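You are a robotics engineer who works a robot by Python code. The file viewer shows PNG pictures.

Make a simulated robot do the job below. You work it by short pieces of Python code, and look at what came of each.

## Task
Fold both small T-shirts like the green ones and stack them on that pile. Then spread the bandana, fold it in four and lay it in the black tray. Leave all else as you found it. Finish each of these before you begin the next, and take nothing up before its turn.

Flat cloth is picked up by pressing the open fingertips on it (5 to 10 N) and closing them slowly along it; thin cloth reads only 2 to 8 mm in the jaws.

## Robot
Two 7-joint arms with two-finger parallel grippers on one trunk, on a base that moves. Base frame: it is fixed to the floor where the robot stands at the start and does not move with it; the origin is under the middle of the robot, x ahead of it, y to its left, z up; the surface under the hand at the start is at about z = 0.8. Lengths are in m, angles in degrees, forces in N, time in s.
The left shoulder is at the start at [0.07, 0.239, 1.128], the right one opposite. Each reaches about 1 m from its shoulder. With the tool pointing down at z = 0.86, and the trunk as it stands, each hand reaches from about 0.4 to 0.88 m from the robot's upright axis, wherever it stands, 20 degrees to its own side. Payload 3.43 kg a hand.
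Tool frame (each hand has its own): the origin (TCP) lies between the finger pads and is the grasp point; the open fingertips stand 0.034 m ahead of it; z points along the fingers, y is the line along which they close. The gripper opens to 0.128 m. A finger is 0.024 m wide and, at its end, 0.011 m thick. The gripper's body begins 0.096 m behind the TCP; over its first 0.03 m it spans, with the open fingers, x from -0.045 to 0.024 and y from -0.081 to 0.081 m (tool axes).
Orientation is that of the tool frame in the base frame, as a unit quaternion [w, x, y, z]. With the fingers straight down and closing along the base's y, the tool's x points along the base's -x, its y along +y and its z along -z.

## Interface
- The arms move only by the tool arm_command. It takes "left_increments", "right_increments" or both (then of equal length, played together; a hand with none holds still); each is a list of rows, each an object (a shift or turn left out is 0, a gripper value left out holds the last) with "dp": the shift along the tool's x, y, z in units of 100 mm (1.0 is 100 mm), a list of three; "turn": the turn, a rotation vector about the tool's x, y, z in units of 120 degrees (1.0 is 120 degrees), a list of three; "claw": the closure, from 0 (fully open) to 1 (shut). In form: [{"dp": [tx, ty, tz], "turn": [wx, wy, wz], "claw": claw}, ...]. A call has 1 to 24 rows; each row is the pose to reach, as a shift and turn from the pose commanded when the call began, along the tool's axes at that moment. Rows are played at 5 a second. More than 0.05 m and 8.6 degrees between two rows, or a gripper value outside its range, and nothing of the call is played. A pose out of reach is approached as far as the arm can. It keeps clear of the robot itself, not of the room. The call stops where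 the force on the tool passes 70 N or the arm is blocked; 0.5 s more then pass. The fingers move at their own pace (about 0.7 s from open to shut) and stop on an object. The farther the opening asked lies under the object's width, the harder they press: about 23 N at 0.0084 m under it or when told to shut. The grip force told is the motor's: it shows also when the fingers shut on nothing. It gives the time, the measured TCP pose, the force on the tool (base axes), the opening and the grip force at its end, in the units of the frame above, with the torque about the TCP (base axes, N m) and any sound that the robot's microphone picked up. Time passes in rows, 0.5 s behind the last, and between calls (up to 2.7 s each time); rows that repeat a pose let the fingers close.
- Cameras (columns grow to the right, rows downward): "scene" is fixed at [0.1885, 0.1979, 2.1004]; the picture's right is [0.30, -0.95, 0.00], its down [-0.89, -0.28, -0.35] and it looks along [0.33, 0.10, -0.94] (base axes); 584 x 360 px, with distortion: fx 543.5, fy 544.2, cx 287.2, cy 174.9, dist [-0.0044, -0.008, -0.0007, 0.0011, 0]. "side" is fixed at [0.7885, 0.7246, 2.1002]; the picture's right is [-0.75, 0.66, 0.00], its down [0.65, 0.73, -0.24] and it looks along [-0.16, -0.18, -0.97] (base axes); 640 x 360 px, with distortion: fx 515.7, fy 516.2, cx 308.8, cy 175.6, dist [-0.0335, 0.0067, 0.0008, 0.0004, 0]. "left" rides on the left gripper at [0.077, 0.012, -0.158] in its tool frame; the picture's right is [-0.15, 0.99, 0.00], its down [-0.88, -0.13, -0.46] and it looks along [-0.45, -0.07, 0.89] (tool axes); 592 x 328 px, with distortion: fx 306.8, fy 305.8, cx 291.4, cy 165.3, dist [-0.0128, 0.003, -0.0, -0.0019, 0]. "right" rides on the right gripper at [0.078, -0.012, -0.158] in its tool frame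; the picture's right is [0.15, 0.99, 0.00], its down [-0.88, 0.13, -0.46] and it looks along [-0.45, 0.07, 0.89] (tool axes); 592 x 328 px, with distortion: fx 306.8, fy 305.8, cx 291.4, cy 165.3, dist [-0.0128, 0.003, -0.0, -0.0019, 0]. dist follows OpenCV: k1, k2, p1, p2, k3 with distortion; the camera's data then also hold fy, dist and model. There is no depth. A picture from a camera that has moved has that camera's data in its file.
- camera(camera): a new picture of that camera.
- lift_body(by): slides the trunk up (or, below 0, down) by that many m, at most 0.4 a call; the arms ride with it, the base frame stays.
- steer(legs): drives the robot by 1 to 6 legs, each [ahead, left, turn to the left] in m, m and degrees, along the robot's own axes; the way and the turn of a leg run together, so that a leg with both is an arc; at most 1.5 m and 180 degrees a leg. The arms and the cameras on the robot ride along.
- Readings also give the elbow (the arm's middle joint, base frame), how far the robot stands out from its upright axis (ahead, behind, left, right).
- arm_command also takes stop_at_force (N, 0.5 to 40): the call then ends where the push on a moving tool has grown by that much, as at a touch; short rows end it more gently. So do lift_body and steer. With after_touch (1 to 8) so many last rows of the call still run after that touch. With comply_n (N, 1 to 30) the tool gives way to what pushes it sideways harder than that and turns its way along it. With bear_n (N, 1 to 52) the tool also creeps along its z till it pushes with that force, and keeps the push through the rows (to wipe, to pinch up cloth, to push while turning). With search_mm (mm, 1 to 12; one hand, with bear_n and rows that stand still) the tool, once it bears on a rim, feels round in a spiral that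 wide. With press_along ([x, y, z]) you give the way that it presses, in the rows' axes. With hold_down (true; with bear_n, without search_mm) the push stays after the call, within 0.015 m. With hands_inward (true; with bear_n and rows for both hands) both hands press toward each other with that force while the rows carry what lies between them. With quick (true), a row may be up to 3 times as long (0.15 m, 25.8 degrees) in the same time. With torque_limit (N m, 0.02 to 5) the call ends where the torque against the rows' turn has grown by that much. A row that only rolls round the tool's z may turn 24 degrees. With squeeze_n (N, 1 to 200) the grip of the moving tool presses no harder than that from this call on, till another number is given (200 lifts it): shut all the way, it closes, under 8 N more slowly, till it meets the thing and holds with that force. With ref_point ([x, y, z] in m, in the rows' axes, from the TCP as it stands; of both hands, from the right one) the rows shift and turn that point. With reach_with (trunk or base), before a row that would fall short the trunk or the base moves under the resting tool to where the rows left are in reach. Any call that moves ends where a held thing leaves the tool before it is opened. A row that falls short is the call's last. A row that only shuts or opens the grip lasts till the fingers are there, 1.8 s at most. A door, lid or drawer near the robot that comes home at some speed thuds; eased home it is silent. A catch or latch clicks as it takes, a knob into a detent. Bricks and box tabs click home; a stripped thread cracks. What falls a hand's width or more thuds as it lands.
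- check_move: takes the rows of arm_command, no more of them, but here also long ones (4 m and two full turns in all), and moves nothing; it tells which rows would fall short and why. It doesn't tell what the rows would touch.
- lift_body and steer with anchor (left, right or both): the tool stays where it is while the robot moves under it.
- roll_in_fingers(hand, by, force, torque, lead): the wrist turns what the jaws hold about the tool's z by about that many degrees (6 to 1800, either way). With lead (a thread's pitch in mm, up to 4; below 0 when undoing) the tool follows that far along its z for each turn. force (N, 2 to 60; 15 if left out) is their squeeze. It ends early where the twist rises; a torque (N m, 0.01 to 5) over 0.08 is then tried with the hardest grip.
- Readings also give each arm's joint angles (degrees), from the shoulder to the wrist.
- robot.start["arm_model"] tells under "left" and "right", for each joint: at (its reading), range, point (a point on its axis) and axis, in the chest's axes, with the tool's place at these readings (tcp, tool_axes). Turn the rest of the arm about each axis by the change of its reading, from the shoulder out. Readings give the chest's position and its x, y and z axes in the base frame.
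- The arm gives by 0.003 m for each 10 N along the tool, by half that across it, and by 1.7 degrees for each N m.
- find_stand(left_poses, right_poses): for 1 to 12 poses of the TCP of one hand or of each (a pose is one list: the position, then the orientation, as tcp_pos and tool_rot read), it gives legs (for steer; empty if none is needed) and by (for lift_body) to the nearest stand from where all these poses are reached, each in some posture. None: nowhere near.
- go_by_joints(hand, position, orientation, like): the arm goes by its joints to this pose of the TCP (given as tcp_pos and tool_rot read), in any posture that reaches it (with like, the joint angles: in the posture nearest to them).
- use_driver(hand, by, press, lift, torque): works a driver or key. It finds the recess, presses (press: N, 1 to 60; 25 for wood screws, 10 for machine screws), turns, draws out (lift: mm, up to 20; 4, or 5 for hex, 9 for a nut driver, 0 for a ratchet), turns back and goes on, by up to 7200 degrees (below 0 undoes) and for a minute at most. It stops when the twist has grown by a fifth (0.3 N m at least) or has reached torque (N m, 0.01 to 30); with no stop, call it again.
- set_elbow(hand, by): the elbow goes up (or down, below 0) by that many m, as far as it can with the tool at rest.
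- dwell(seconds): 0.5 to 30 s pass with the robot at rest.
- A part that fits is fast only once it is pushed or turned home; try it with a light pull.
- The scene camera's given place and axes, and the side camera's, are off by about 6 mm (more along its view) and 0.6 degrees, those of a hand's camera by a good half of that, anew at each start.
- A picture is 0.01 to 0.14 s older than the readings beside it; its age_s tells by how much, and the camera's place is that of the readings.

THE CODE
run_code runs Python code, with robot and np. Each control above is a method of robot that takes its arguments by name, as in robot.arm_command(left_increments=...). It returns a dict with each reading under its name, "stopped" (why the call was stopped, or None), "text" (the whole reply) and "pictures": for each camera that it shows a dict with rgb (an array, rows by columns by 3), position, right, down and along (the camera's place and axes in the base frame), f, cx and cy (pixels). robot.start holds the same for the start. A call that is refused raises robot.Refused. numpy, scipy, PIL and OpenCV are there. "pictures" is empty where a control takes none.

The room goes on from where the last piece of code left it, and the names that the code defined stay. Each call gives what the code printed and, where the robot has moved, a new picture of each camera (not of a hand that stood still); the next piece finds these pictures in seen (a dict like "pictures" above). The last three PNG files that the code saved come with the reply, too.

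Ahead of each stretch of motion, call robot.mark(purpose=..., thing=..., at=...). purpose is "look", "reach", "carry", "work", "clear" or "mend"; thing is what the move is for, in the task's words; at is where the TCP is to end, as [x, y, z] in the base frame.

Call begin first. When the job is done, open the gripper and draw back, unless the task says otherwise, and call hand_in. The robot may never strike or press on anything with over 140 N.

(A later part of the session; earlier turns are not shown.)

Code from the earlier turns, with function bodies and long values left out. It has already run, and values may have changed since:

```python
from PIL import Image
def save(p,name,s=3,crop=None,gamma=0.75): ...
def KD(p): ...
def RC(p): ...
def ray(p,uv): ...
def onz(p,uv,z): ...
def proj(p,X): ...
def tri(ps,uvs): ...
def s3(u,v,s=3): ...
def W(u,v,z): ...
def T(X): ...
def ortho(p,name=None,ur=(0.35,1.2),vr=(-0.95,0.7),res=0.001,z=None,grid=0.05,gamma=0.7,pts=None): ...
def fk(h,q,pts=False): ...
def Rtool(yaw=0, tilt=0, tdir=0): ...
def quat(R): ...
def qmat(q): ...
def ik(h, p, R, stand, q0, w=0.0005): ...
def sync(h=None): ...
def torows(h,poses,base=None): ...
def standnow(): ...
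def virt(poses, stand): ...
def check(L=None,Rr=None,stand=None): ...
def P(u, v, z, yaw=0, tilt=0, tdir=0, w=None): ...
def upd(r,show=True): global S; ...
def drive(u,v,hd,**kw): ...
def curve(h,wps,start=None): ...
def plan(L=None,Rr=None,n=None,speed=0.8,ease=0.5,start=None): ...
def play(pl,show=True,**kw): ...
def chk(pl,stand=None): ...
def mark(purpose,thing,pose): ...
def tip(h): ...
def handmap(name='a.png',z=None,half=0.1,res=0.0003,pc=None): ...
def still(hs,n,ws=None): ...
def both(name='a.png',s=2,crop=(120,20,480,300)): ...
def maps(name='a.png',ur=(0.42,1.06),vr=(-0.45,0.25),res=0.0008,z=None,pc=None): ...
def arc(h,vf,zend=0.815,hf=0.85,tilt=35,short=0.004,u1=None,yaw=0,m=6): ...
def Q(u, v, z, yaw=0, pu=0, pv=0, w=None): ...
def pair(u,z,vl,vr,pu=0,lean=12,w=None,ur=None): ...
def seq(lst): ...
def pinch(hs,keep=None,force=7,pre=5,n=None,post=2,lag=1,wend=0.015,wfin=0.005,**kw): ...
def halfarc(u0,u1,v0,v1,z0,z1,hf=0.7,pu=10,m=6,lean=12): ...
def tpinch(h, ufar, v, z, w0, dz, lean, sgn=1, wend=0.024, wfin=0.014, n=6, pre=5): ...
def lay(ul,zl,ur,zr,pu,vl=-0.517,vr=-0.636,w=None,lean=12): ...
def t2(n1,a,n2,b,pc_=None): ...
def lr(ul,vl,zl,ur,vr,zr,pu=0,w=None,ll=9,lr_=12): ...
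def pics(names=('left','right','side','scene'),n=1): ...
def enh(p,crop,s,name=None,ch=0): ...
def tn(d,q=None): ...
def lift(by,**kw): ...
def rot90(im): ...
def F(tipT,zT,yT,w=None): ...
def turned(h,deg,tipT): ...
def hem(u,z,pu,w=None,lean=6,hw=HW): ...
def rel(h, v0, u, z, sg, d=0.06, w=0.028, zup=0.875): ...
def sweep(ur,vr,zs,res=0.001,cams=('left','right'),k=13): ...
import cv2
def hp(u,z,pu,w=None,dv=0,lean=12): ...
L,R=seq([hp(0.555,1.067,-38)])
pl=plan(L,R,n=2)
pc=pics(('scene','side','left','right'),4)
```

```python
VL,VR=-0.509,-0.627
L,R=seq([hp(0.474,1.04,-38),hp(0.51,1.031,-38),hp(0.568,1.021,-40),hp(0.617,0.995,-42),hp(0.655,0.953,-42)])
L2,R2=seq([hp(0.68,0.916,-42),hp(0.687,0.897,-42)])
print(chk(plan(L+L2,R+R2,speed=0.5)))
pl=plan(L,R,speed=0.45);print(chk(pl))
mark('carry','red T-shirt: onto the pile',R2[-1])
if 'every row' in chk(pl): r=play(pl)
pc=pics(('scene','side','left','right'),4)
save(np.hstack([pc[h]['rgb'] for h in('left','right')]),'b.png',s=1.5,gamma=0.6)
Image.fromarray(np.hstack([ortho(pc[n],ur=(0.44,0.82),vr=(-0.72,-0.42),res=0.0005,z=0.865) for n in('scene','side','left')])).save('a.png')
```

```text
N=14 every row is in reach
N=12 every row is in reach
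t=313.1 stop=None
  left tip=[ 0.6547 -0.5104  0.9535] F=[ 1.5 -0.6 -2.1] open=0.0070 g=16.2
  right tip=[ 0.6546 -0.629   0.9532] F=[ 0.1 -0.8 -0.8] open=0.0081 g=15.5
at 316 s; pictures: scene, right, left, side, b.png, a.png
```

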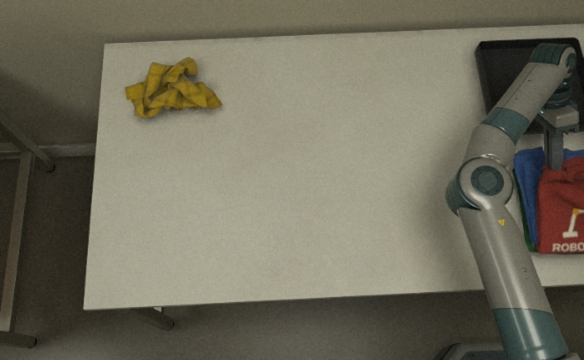

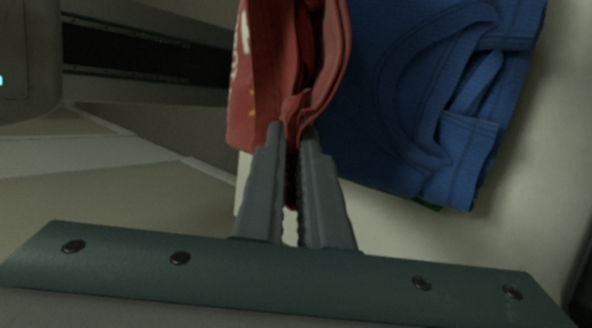

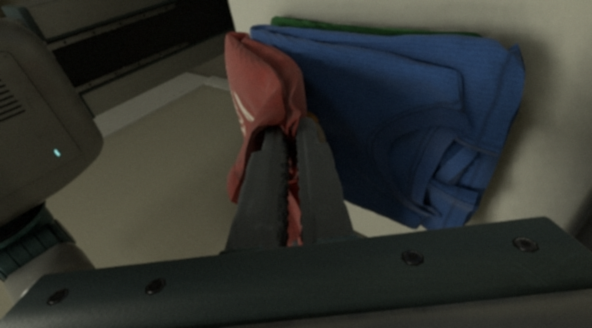

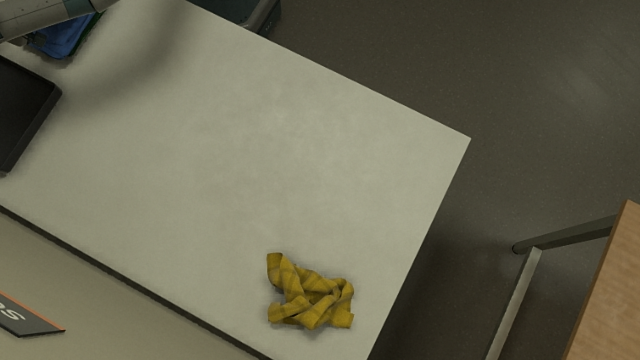

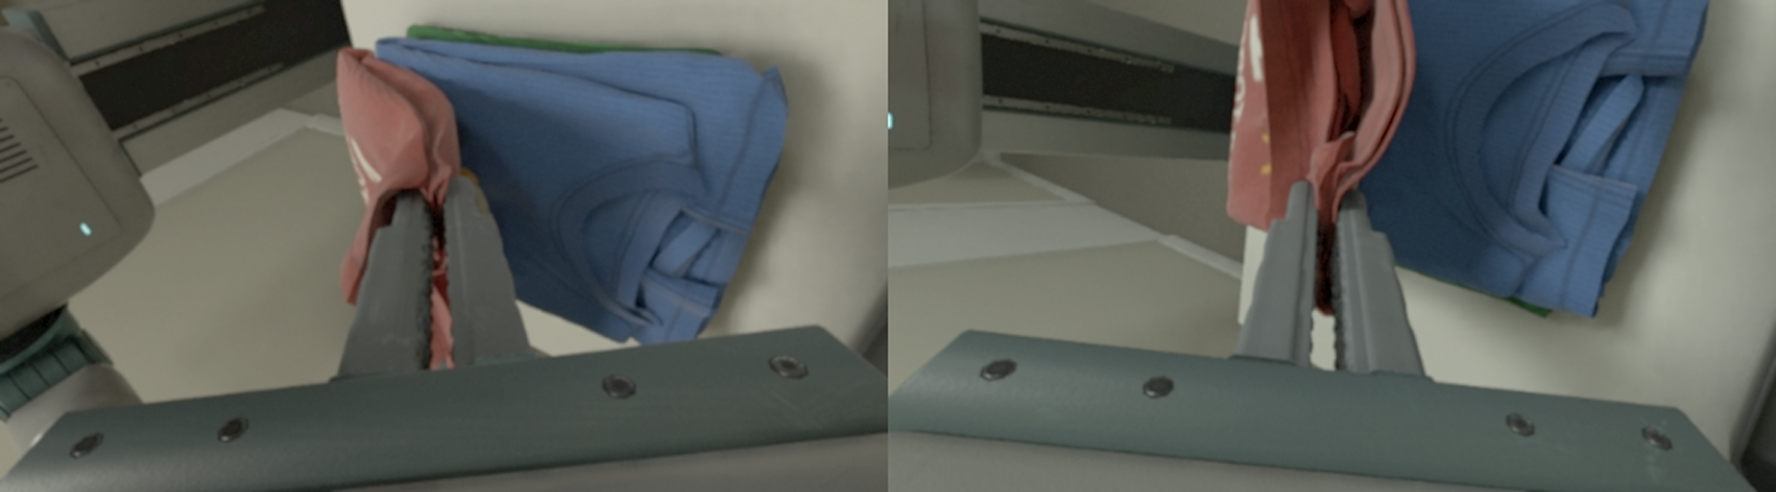

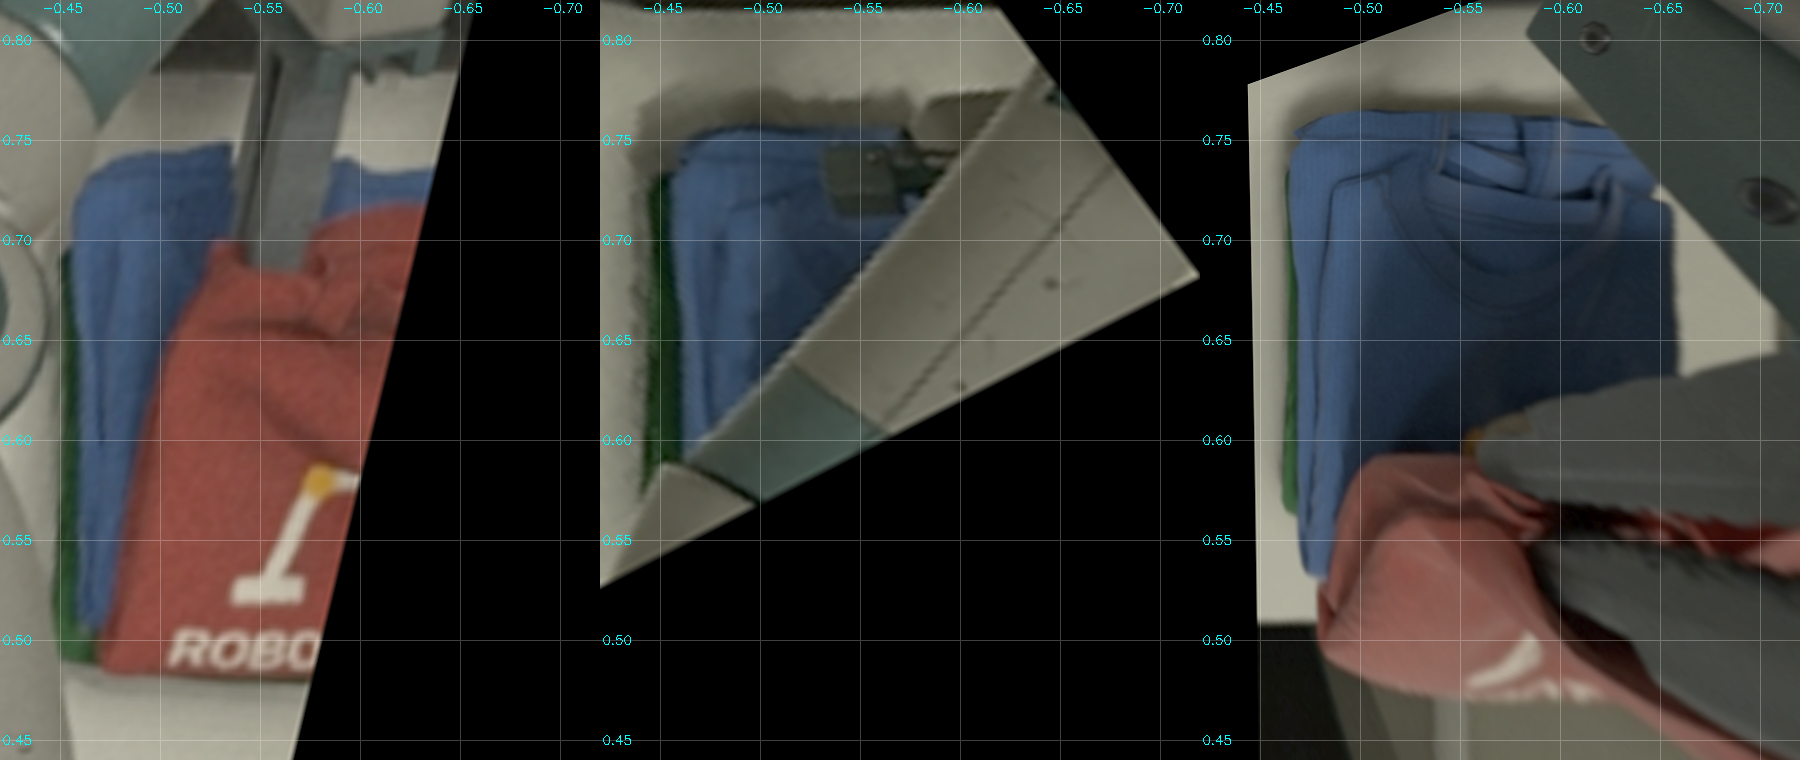

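```python
sync()
L,R=seq([hp(0.673,0.952,-42,dv=0.002),hp(0.688,0.926,-42,dv=0.003),hp(0.695,0.899,-42,dv=0.003)])
pl=plan(L,R,speed=0.35);print(chk(pl))
mark('carry','red T-shirt: onto the pile',R[-1])
if 'every row' in chk(pl): r=play(pl)
pc=pics(('scene','side','left','right'),4)
save(np.hstack([pc[h]['rgb'] for h in('left','right')]),'b.png',s=1.5,gamma=0.6)
Image.fromarray(np.hstack([ortho(pc[n],ur=(0.44,0.82),vr=(-0.72,-0.42),res=0.0005,z=0.875) for n in('scene','left','right')])).save('a.png')
```

```text
N=5 every row is in reach
t=318.0 stop=None
  left tip=[ 0.6959 -0.5061  0.8996] F=[ 1.9 -0.2 -2. ] open=0.0070 g=15.3
  right tip=[ 0.6954 -0.6233  0.8995] F=[ 0.6 -0.6 -1.3] open=0.0081 g=16.8
at 321 s; pictures: scene, right, left, side, b.png, a.png
```

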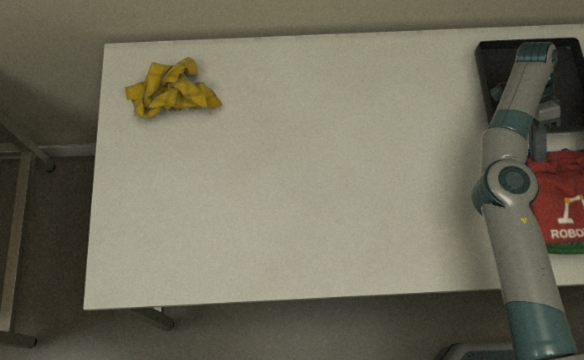

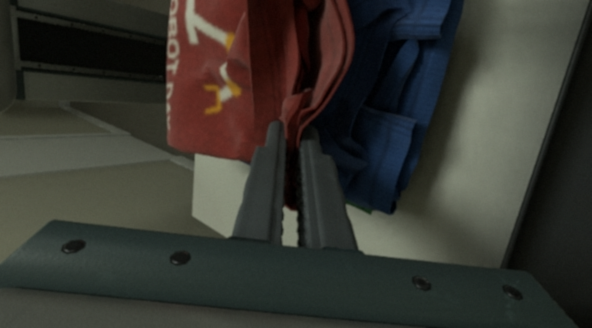

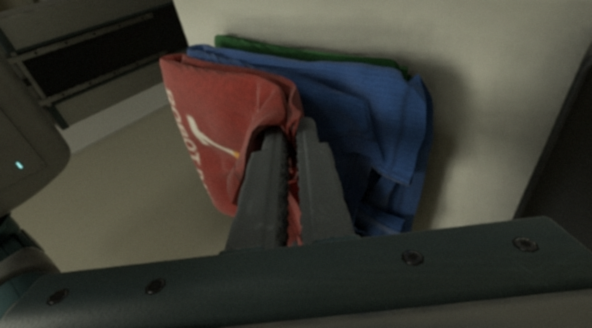

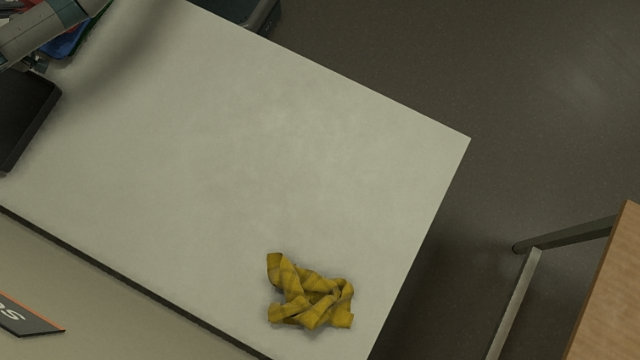

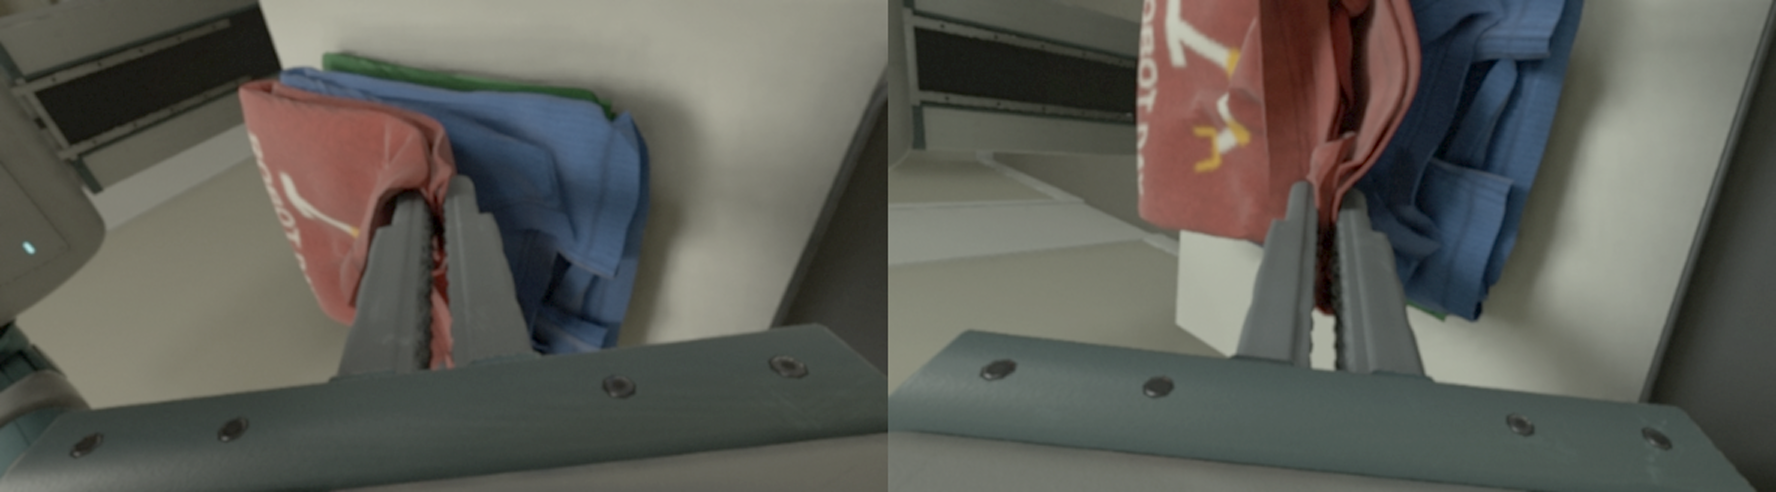

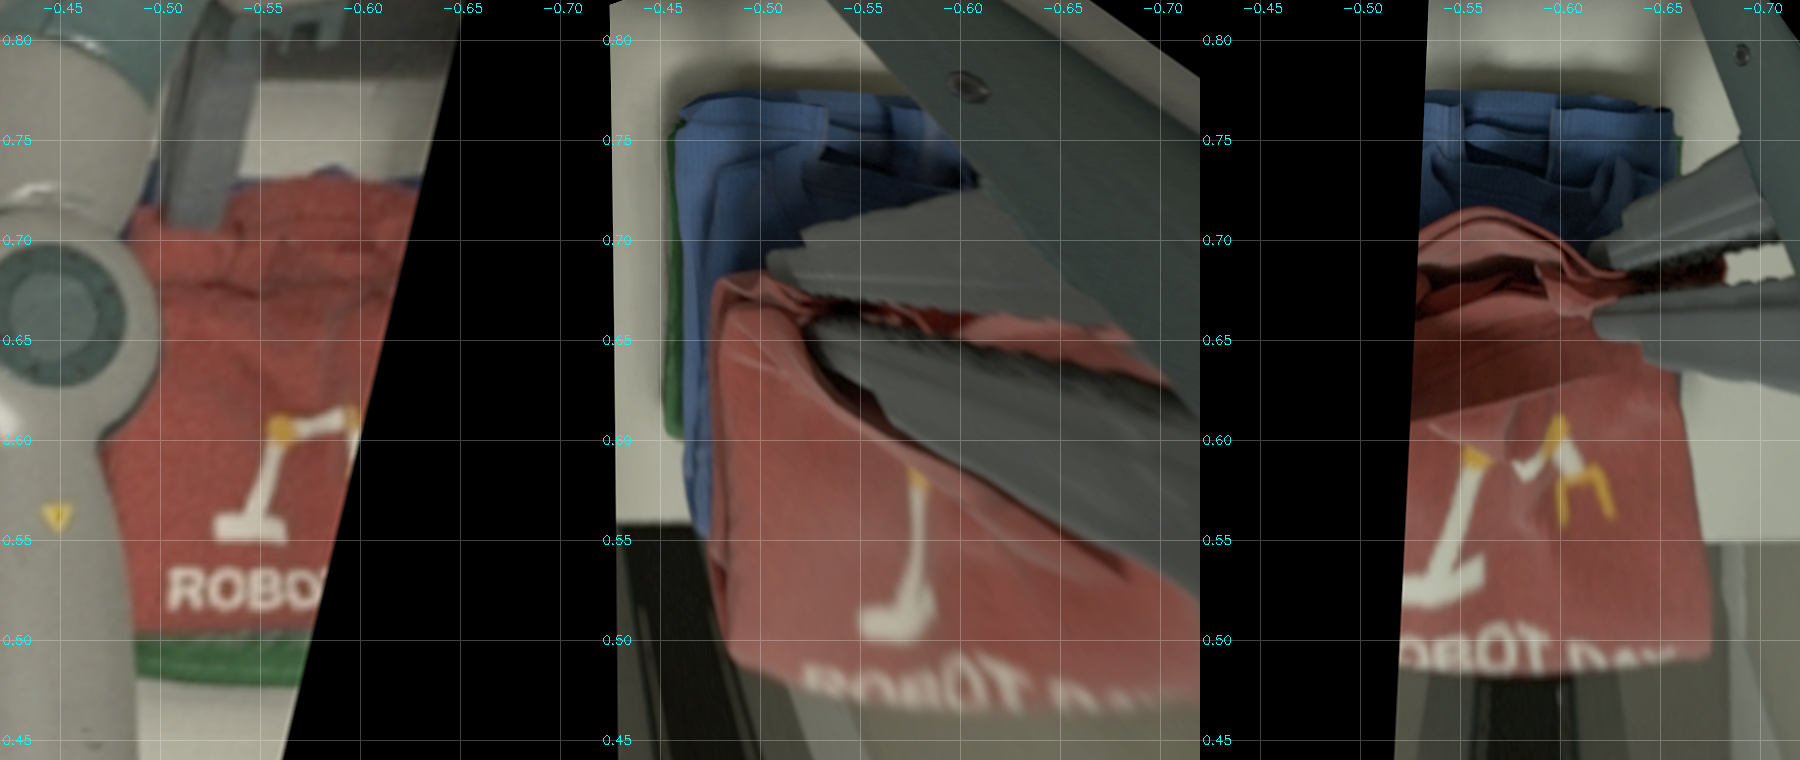

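```python
sync();VL,VR=-0.506,-0.6235
L,R=seq([hp(0.698,0.894,-38,0.022),hp(0.706,0.890,-24,0.036),hp(0.735,0.886,-8,0.036),hp(0.775,0.884,0,0.036),hp(0.795,0.90,0,0.03),hp(0.78,0.94,-5,0.02)])
pl=plan(L,R,speed=0.6);print(chk(pl))
mark('clear','red T-shirt: let go on the pile',R[-1])
if 'every row' in chk(pl): r=play(pl)
pc=pics(('scene','side','left','right'),4)
save(np.hstack([pc[h]['rgb'] for h in('left','right')]),'b.png',s=1.5,gamma=0.6)
Image.fromarray(np.hstack([ortho(pc[n],ur=(0.44,0.82),vr=(-0.72,-0.42),res=0.0005,z=0.875) for n in('scene','left','right')])).save('a.png')
```

```text
N=12 every row is in reach
t=324.8 stop=None
  left tip=[ 0.7794 -0.5051  0.9398] F=[ 1.9  0.2 -0.8] open=0.0190 g=0.1
  right tip=[ 0.7798 -0.6231  0.9393] F=[ 0.7  0.5 -0.3] open=0.0196 g=0.1
at 325 s; pictures: scene, right, left, side, b.png, a.png
```

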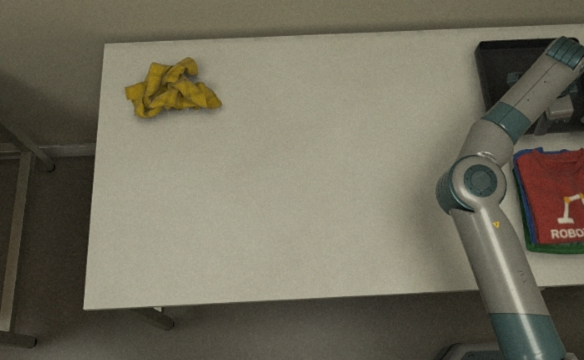

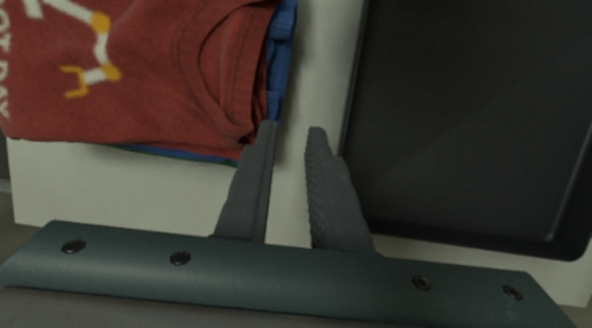

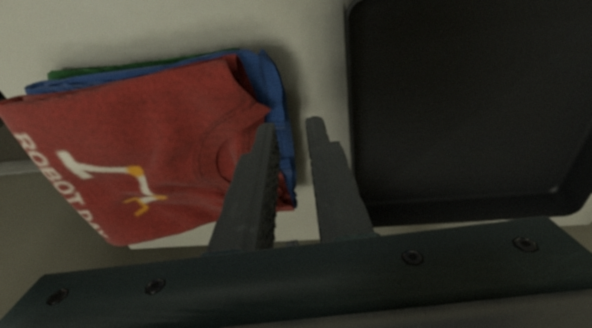

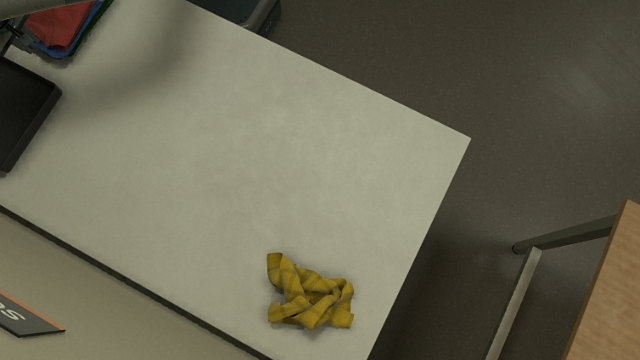

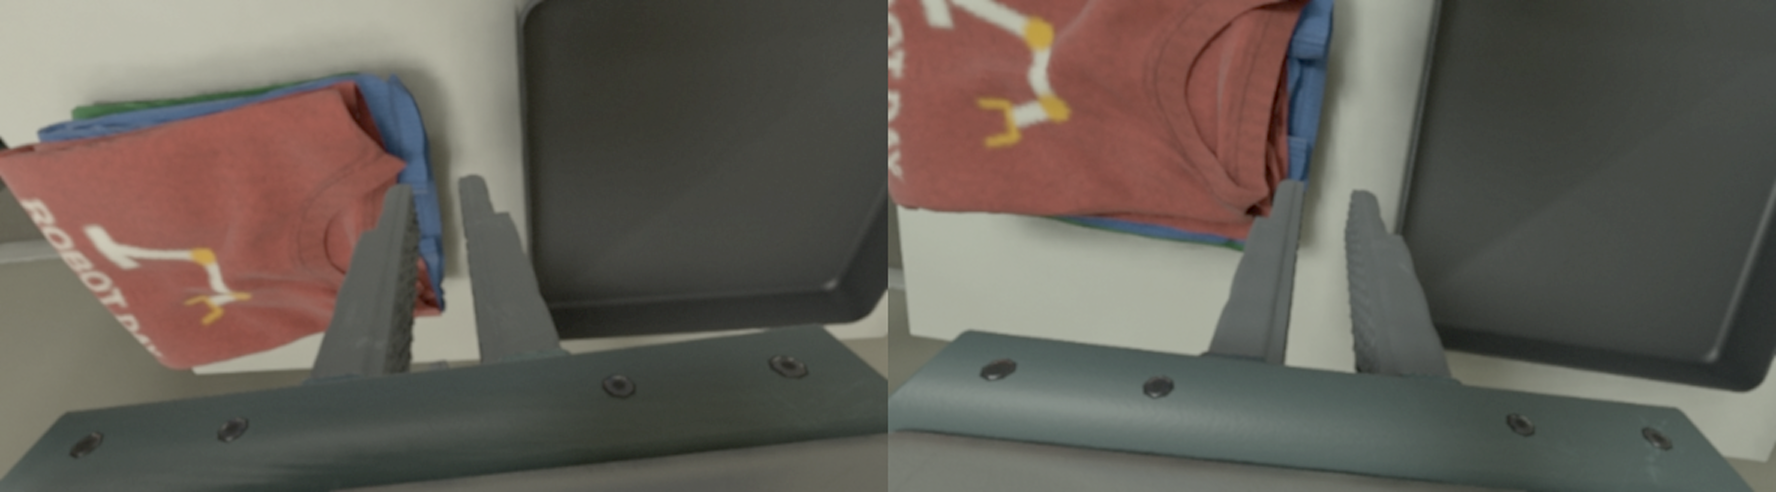

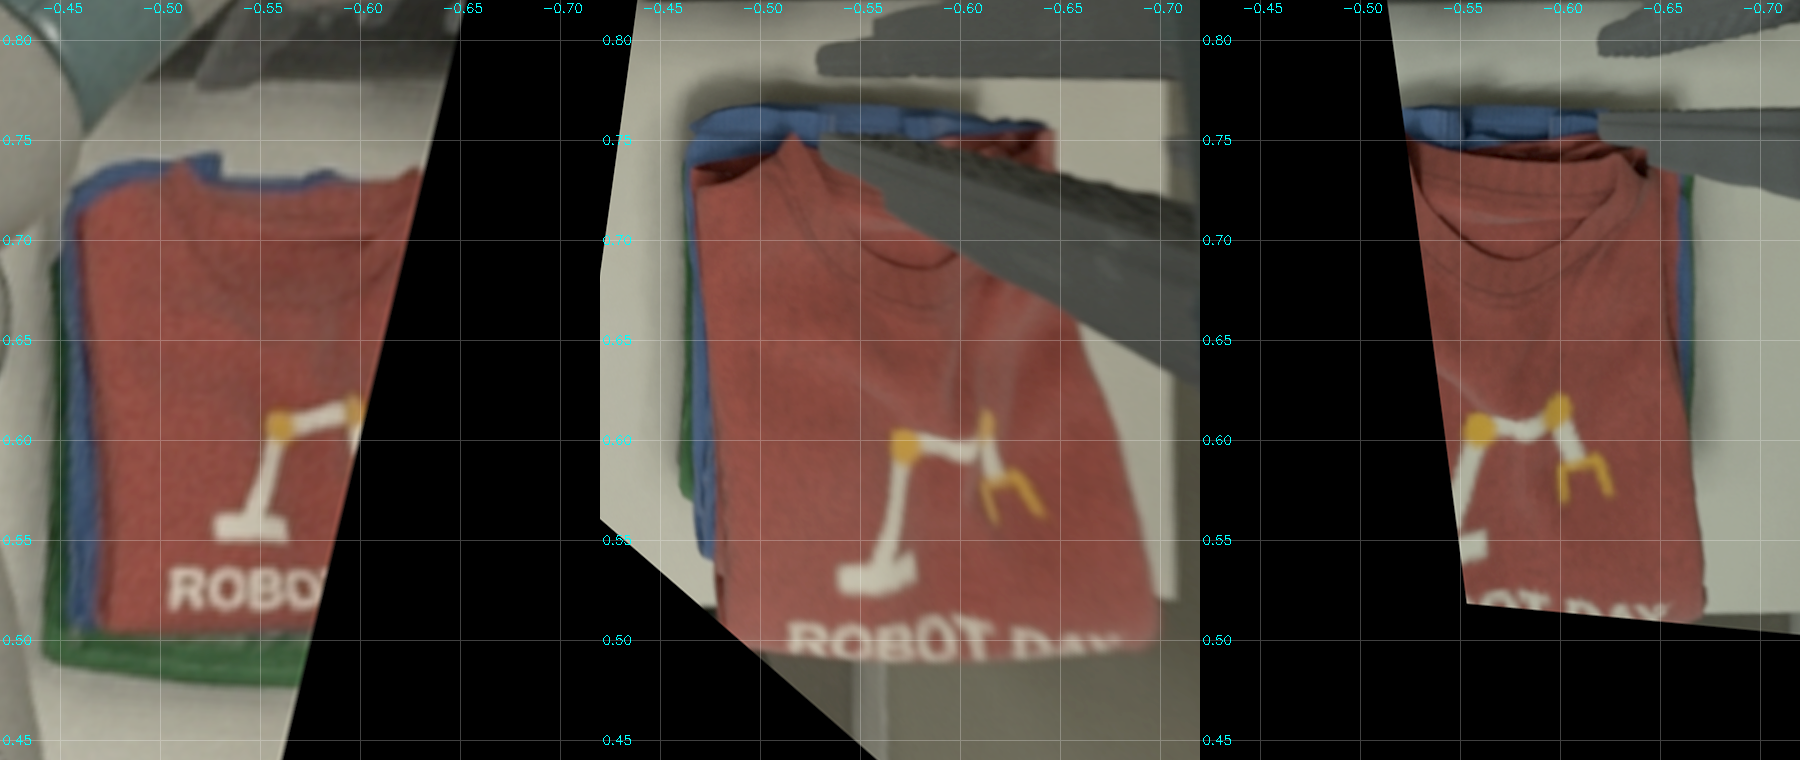

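```python
pc=pics(('scene','side','left','right'),10)
enh(pc['right'],(150,40,330,200),6,'a.png')
print('print',tn({'left':(135,171),'right':(101,22)}),tn({'left':(156,198),'right':(112,72)}))
print('tray floor corner',tn({'left':(553,190),'right':(550,239)}))
Image.fromarray(np.hstack([ortho(pc[n],ur=(0.78,1.14),vr=(-0.78,-0.40),res=0.0006,z=0.83) for n in('scene','side','left')])).save('b.png')
Image.fromarray(np.hstack([ortho(pc[n],ur=(0.86,1.14),vr=(0.22,0.56),res=0.00036,z=0.815) for n in('scene','side')])).save('c.png')
```

```text
print (array([ 0.6135, -0.5602,  0.8905]), [[2.8, -0.7], [-3.8, -1.4]]) (array([ 0.6214, -0.5971,  0.8917]), [[4.3, -1.1], [-5.9, -1.9]])
tray floor corner (array([ 1.087 , -0.7124,  0.8081]), [[1.9, 0.6], [-2.2, -0.7]])
at 325 s; pictures: a.png, b.png, c.png
```

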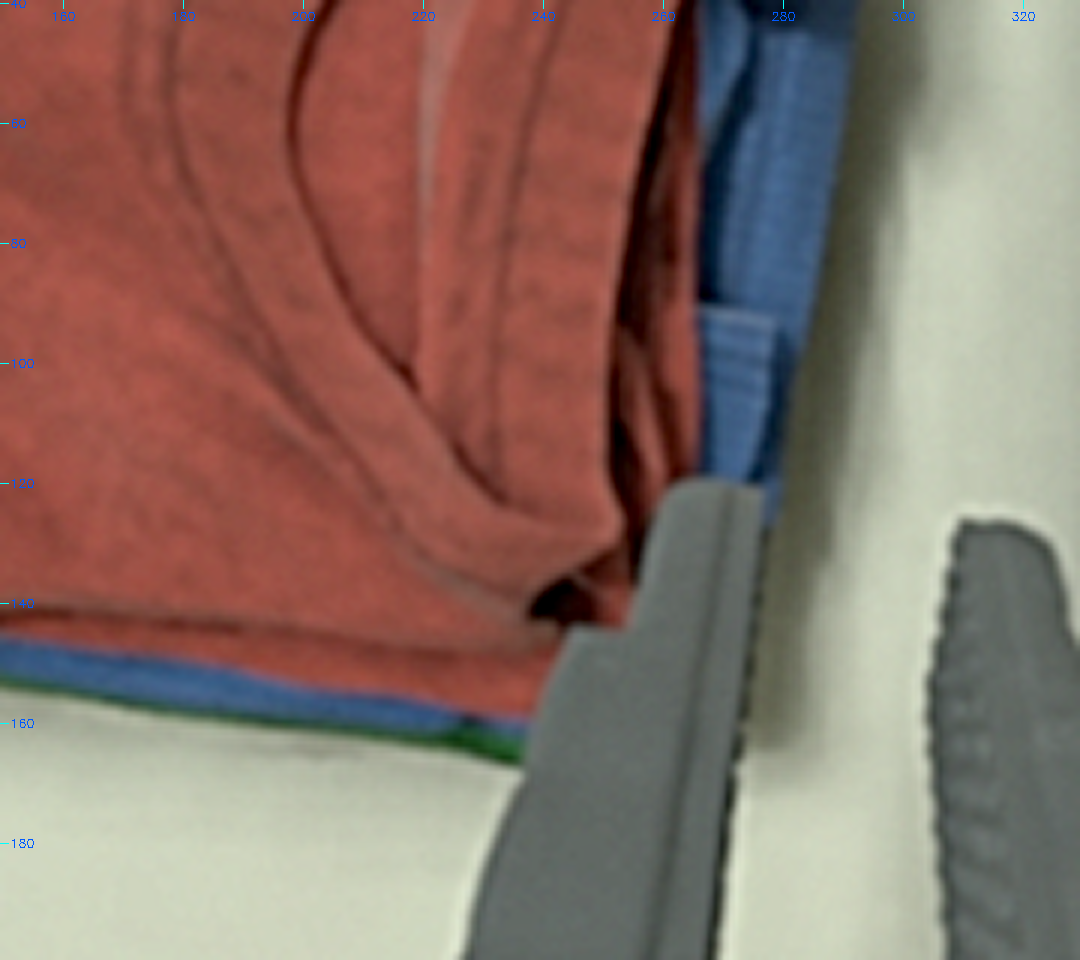

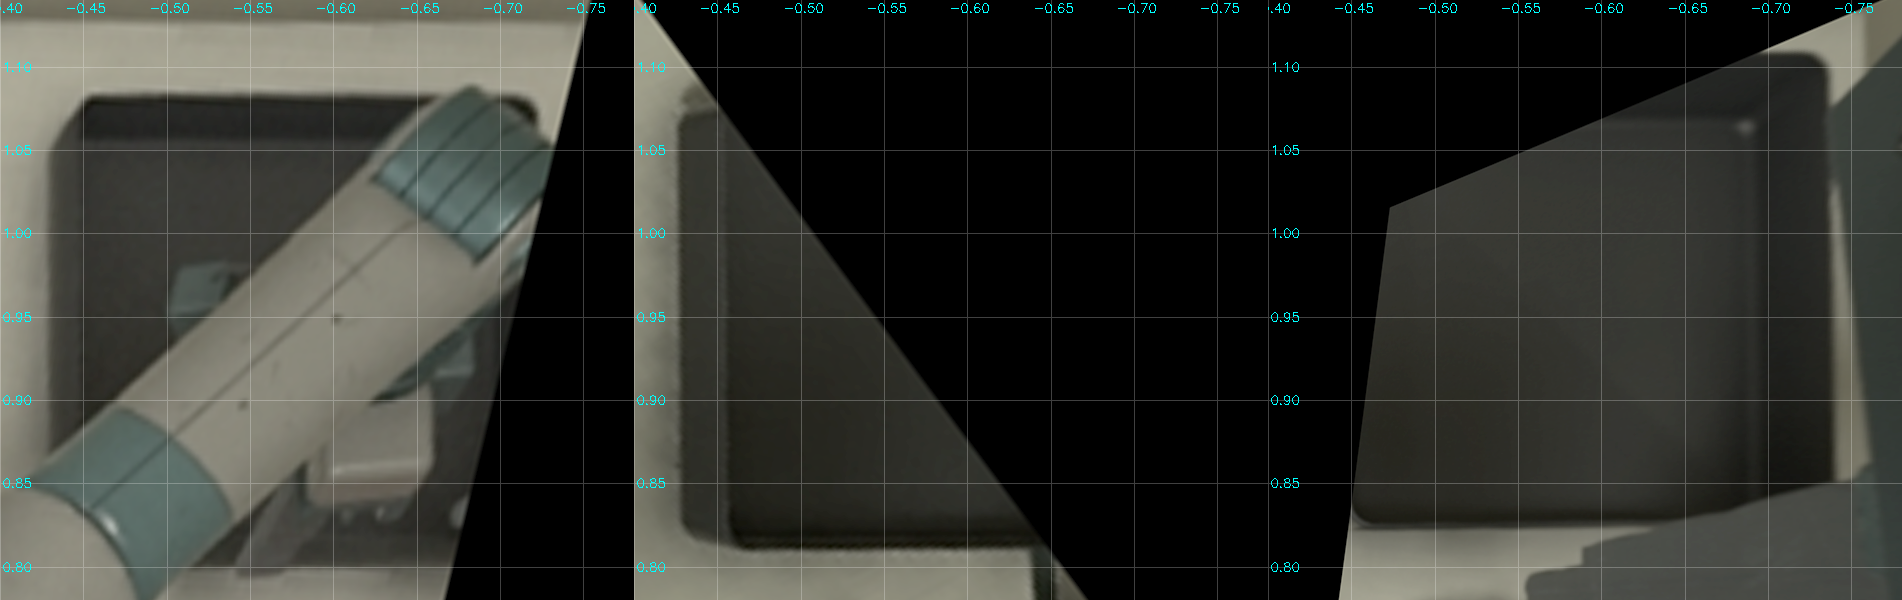

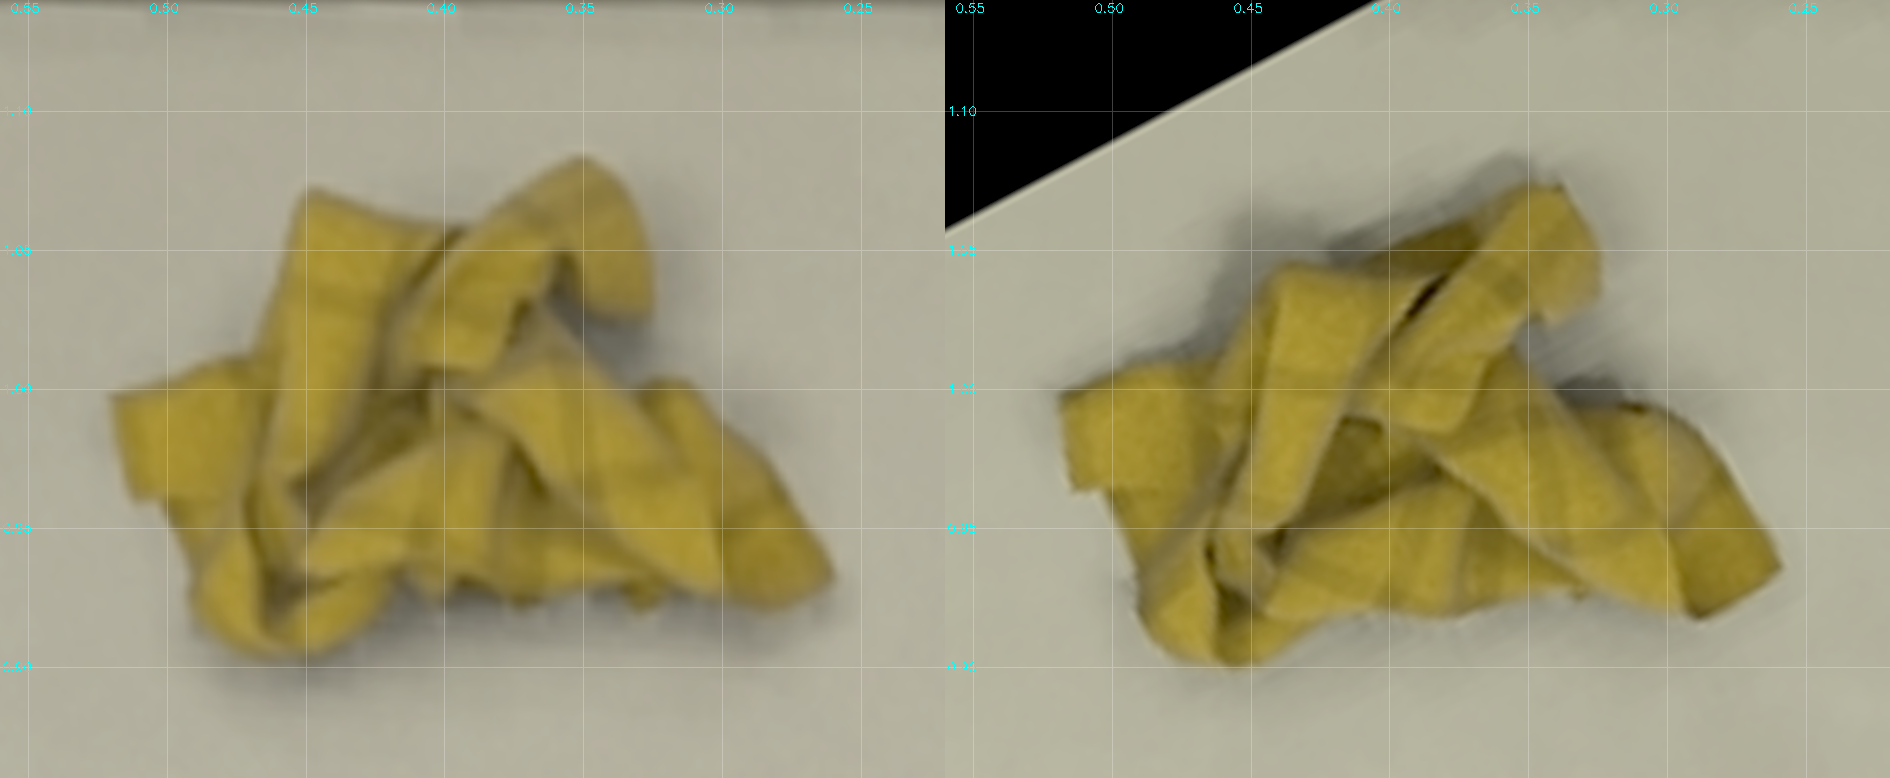

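```python
a=P(0.965,0.40,0.955,0,10,0,0.10)
mark('reach','bandana',a)
drive(0.20,0.16,4)
L=[P(0.96,0.30,0.965,-45,8,0,0.06),a]
R=[P(0.78,0.06,0.97,-30,5,90,0.04)]
pl=plan(L,R,speed=0.85);print(chk(pl))
pl=plan(L,None,speed=0.85);print(chk(pl))
if 'every row' in chk(pl): r=play(pl)
pc=pics(('scene','side','left'),8)
enh(pc['left'],(130,0,460,250),4.5,'a.png')
```

```text
t=328.7 stop=None
  left tip=[0.9156 0.2895 0.9398] F=[ 1.2  0.7 -0.6] open=0.0190 g=0.1
  right tip=[0.9244 0.1712 0.9399] F=[ 0.2  0.3 -0.7] open=0.0196 g=0.1
stand [0.207 0.163 3.9   1.157]
N=14 every row is in reach
N=14 every row is in reach
t=332.1 stop=None
  left tip=[0.9655 0.3976 0.9553] F=[ 1.2  0.2 -0.6] open=0.1008 g=0.1
  right tip=[0.9247 0.1688 0.9396] F=[ 0.2  0.5 -0.3] open=0.0196 g=0.1
at 332 s; pictures: scene, right, left, side, a.png
```

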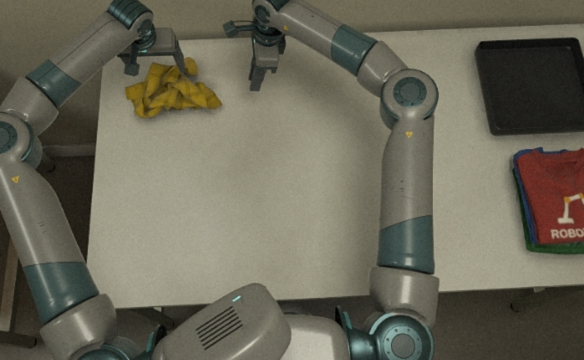

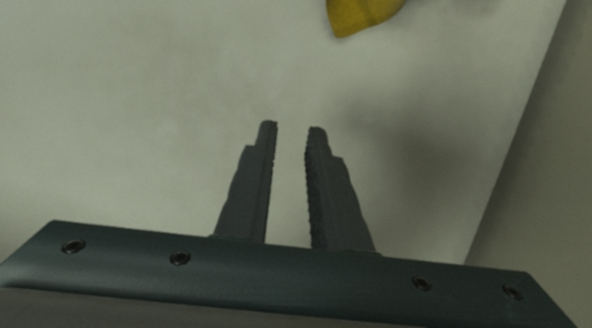

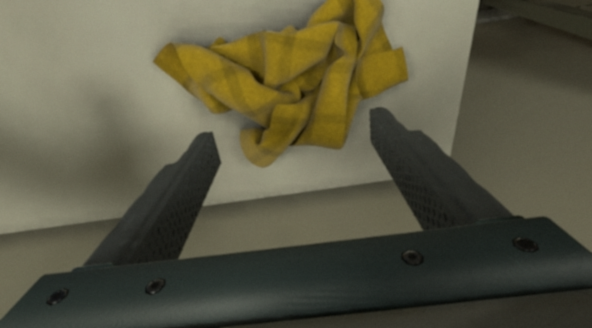

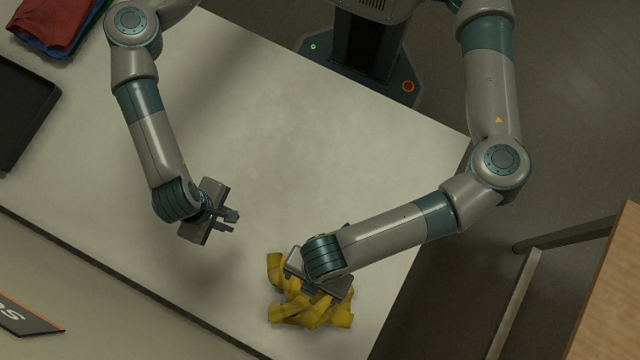

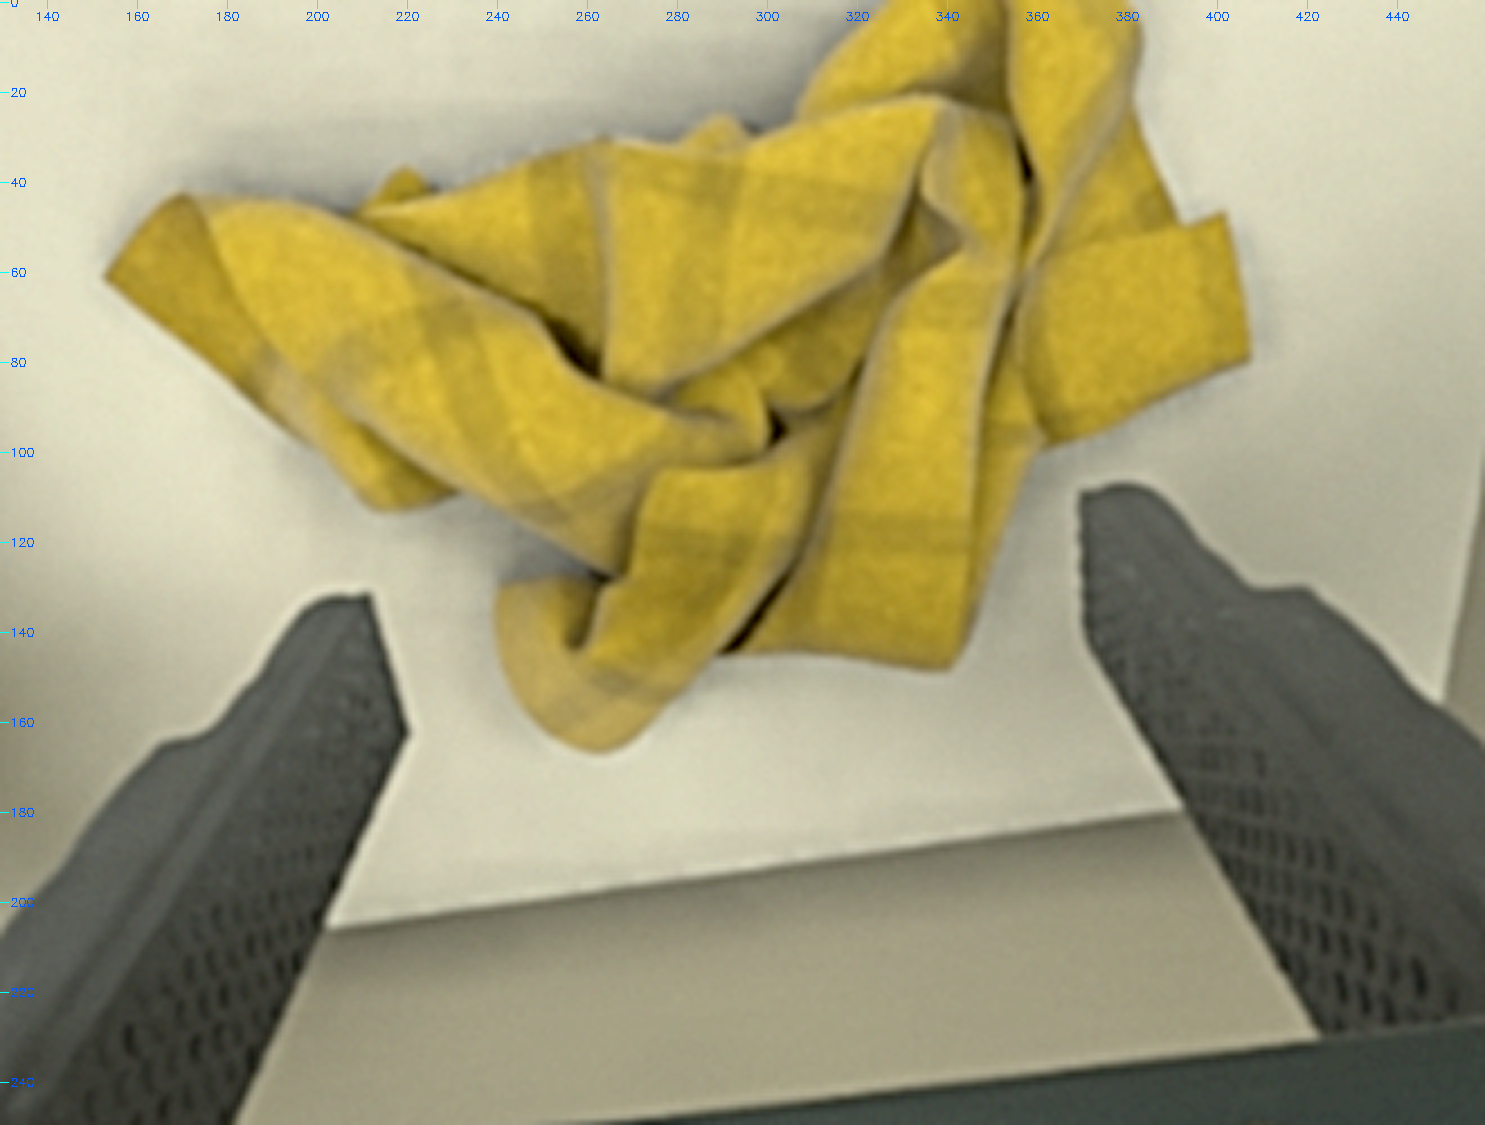

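```python
pc=pics(('scene','side','left','right'),20)
def zoom(p,crop,s,name,lo=None):
    a=p['rgb'][crop[1]:crop[3],crop[0]:crop[2]].astype(np.float32)
    g=a[...,0]*0.5+a[...,1]*0.5
    g=cv2.resize(g,None,fx=s,fy=s,interpolation=cv2.INTER_CUBIC)
    b=cv2.GaussianBlur(g,(0,0),s*4);h=(g-b)/(b+5)
    o=np.clip(128+h*600,0,255).astype(np.uint8)
    c=np.clip(cv2.resize(a,None,fx=s,fy=s,interpolation=cv2.INTER_CUBIC)*1.5,0,255).astype(np.uint8)
    im=np.hstack([c,np.dstack([o]*3)]).copy()
    for x in range((crop[0]//10+1)*10,crop[2],10): cv2.putText(im,str(x),(int((x-crop[0]+.5)*s)-10,12),0,0.35,(0,0,255))
    for y in range((crop[1]//10+1)*10,crop[3],10): cv2.putText(im,str(y),(0,int((y-crop[1]+.5)*s)+4),0,0.35,(0,0,255))
    Image.fromarray(im).save(name)
zoom(pc['left'],(320,0,420,120),9,'a.png')
zoom(pc['left'],(230,70,360,175),7,'b.png')
zoom(pc['left'],(145,25,275,130),7,'c.png')
```

```text
at 332 s; pictures: a.png, b.png, c.png
```

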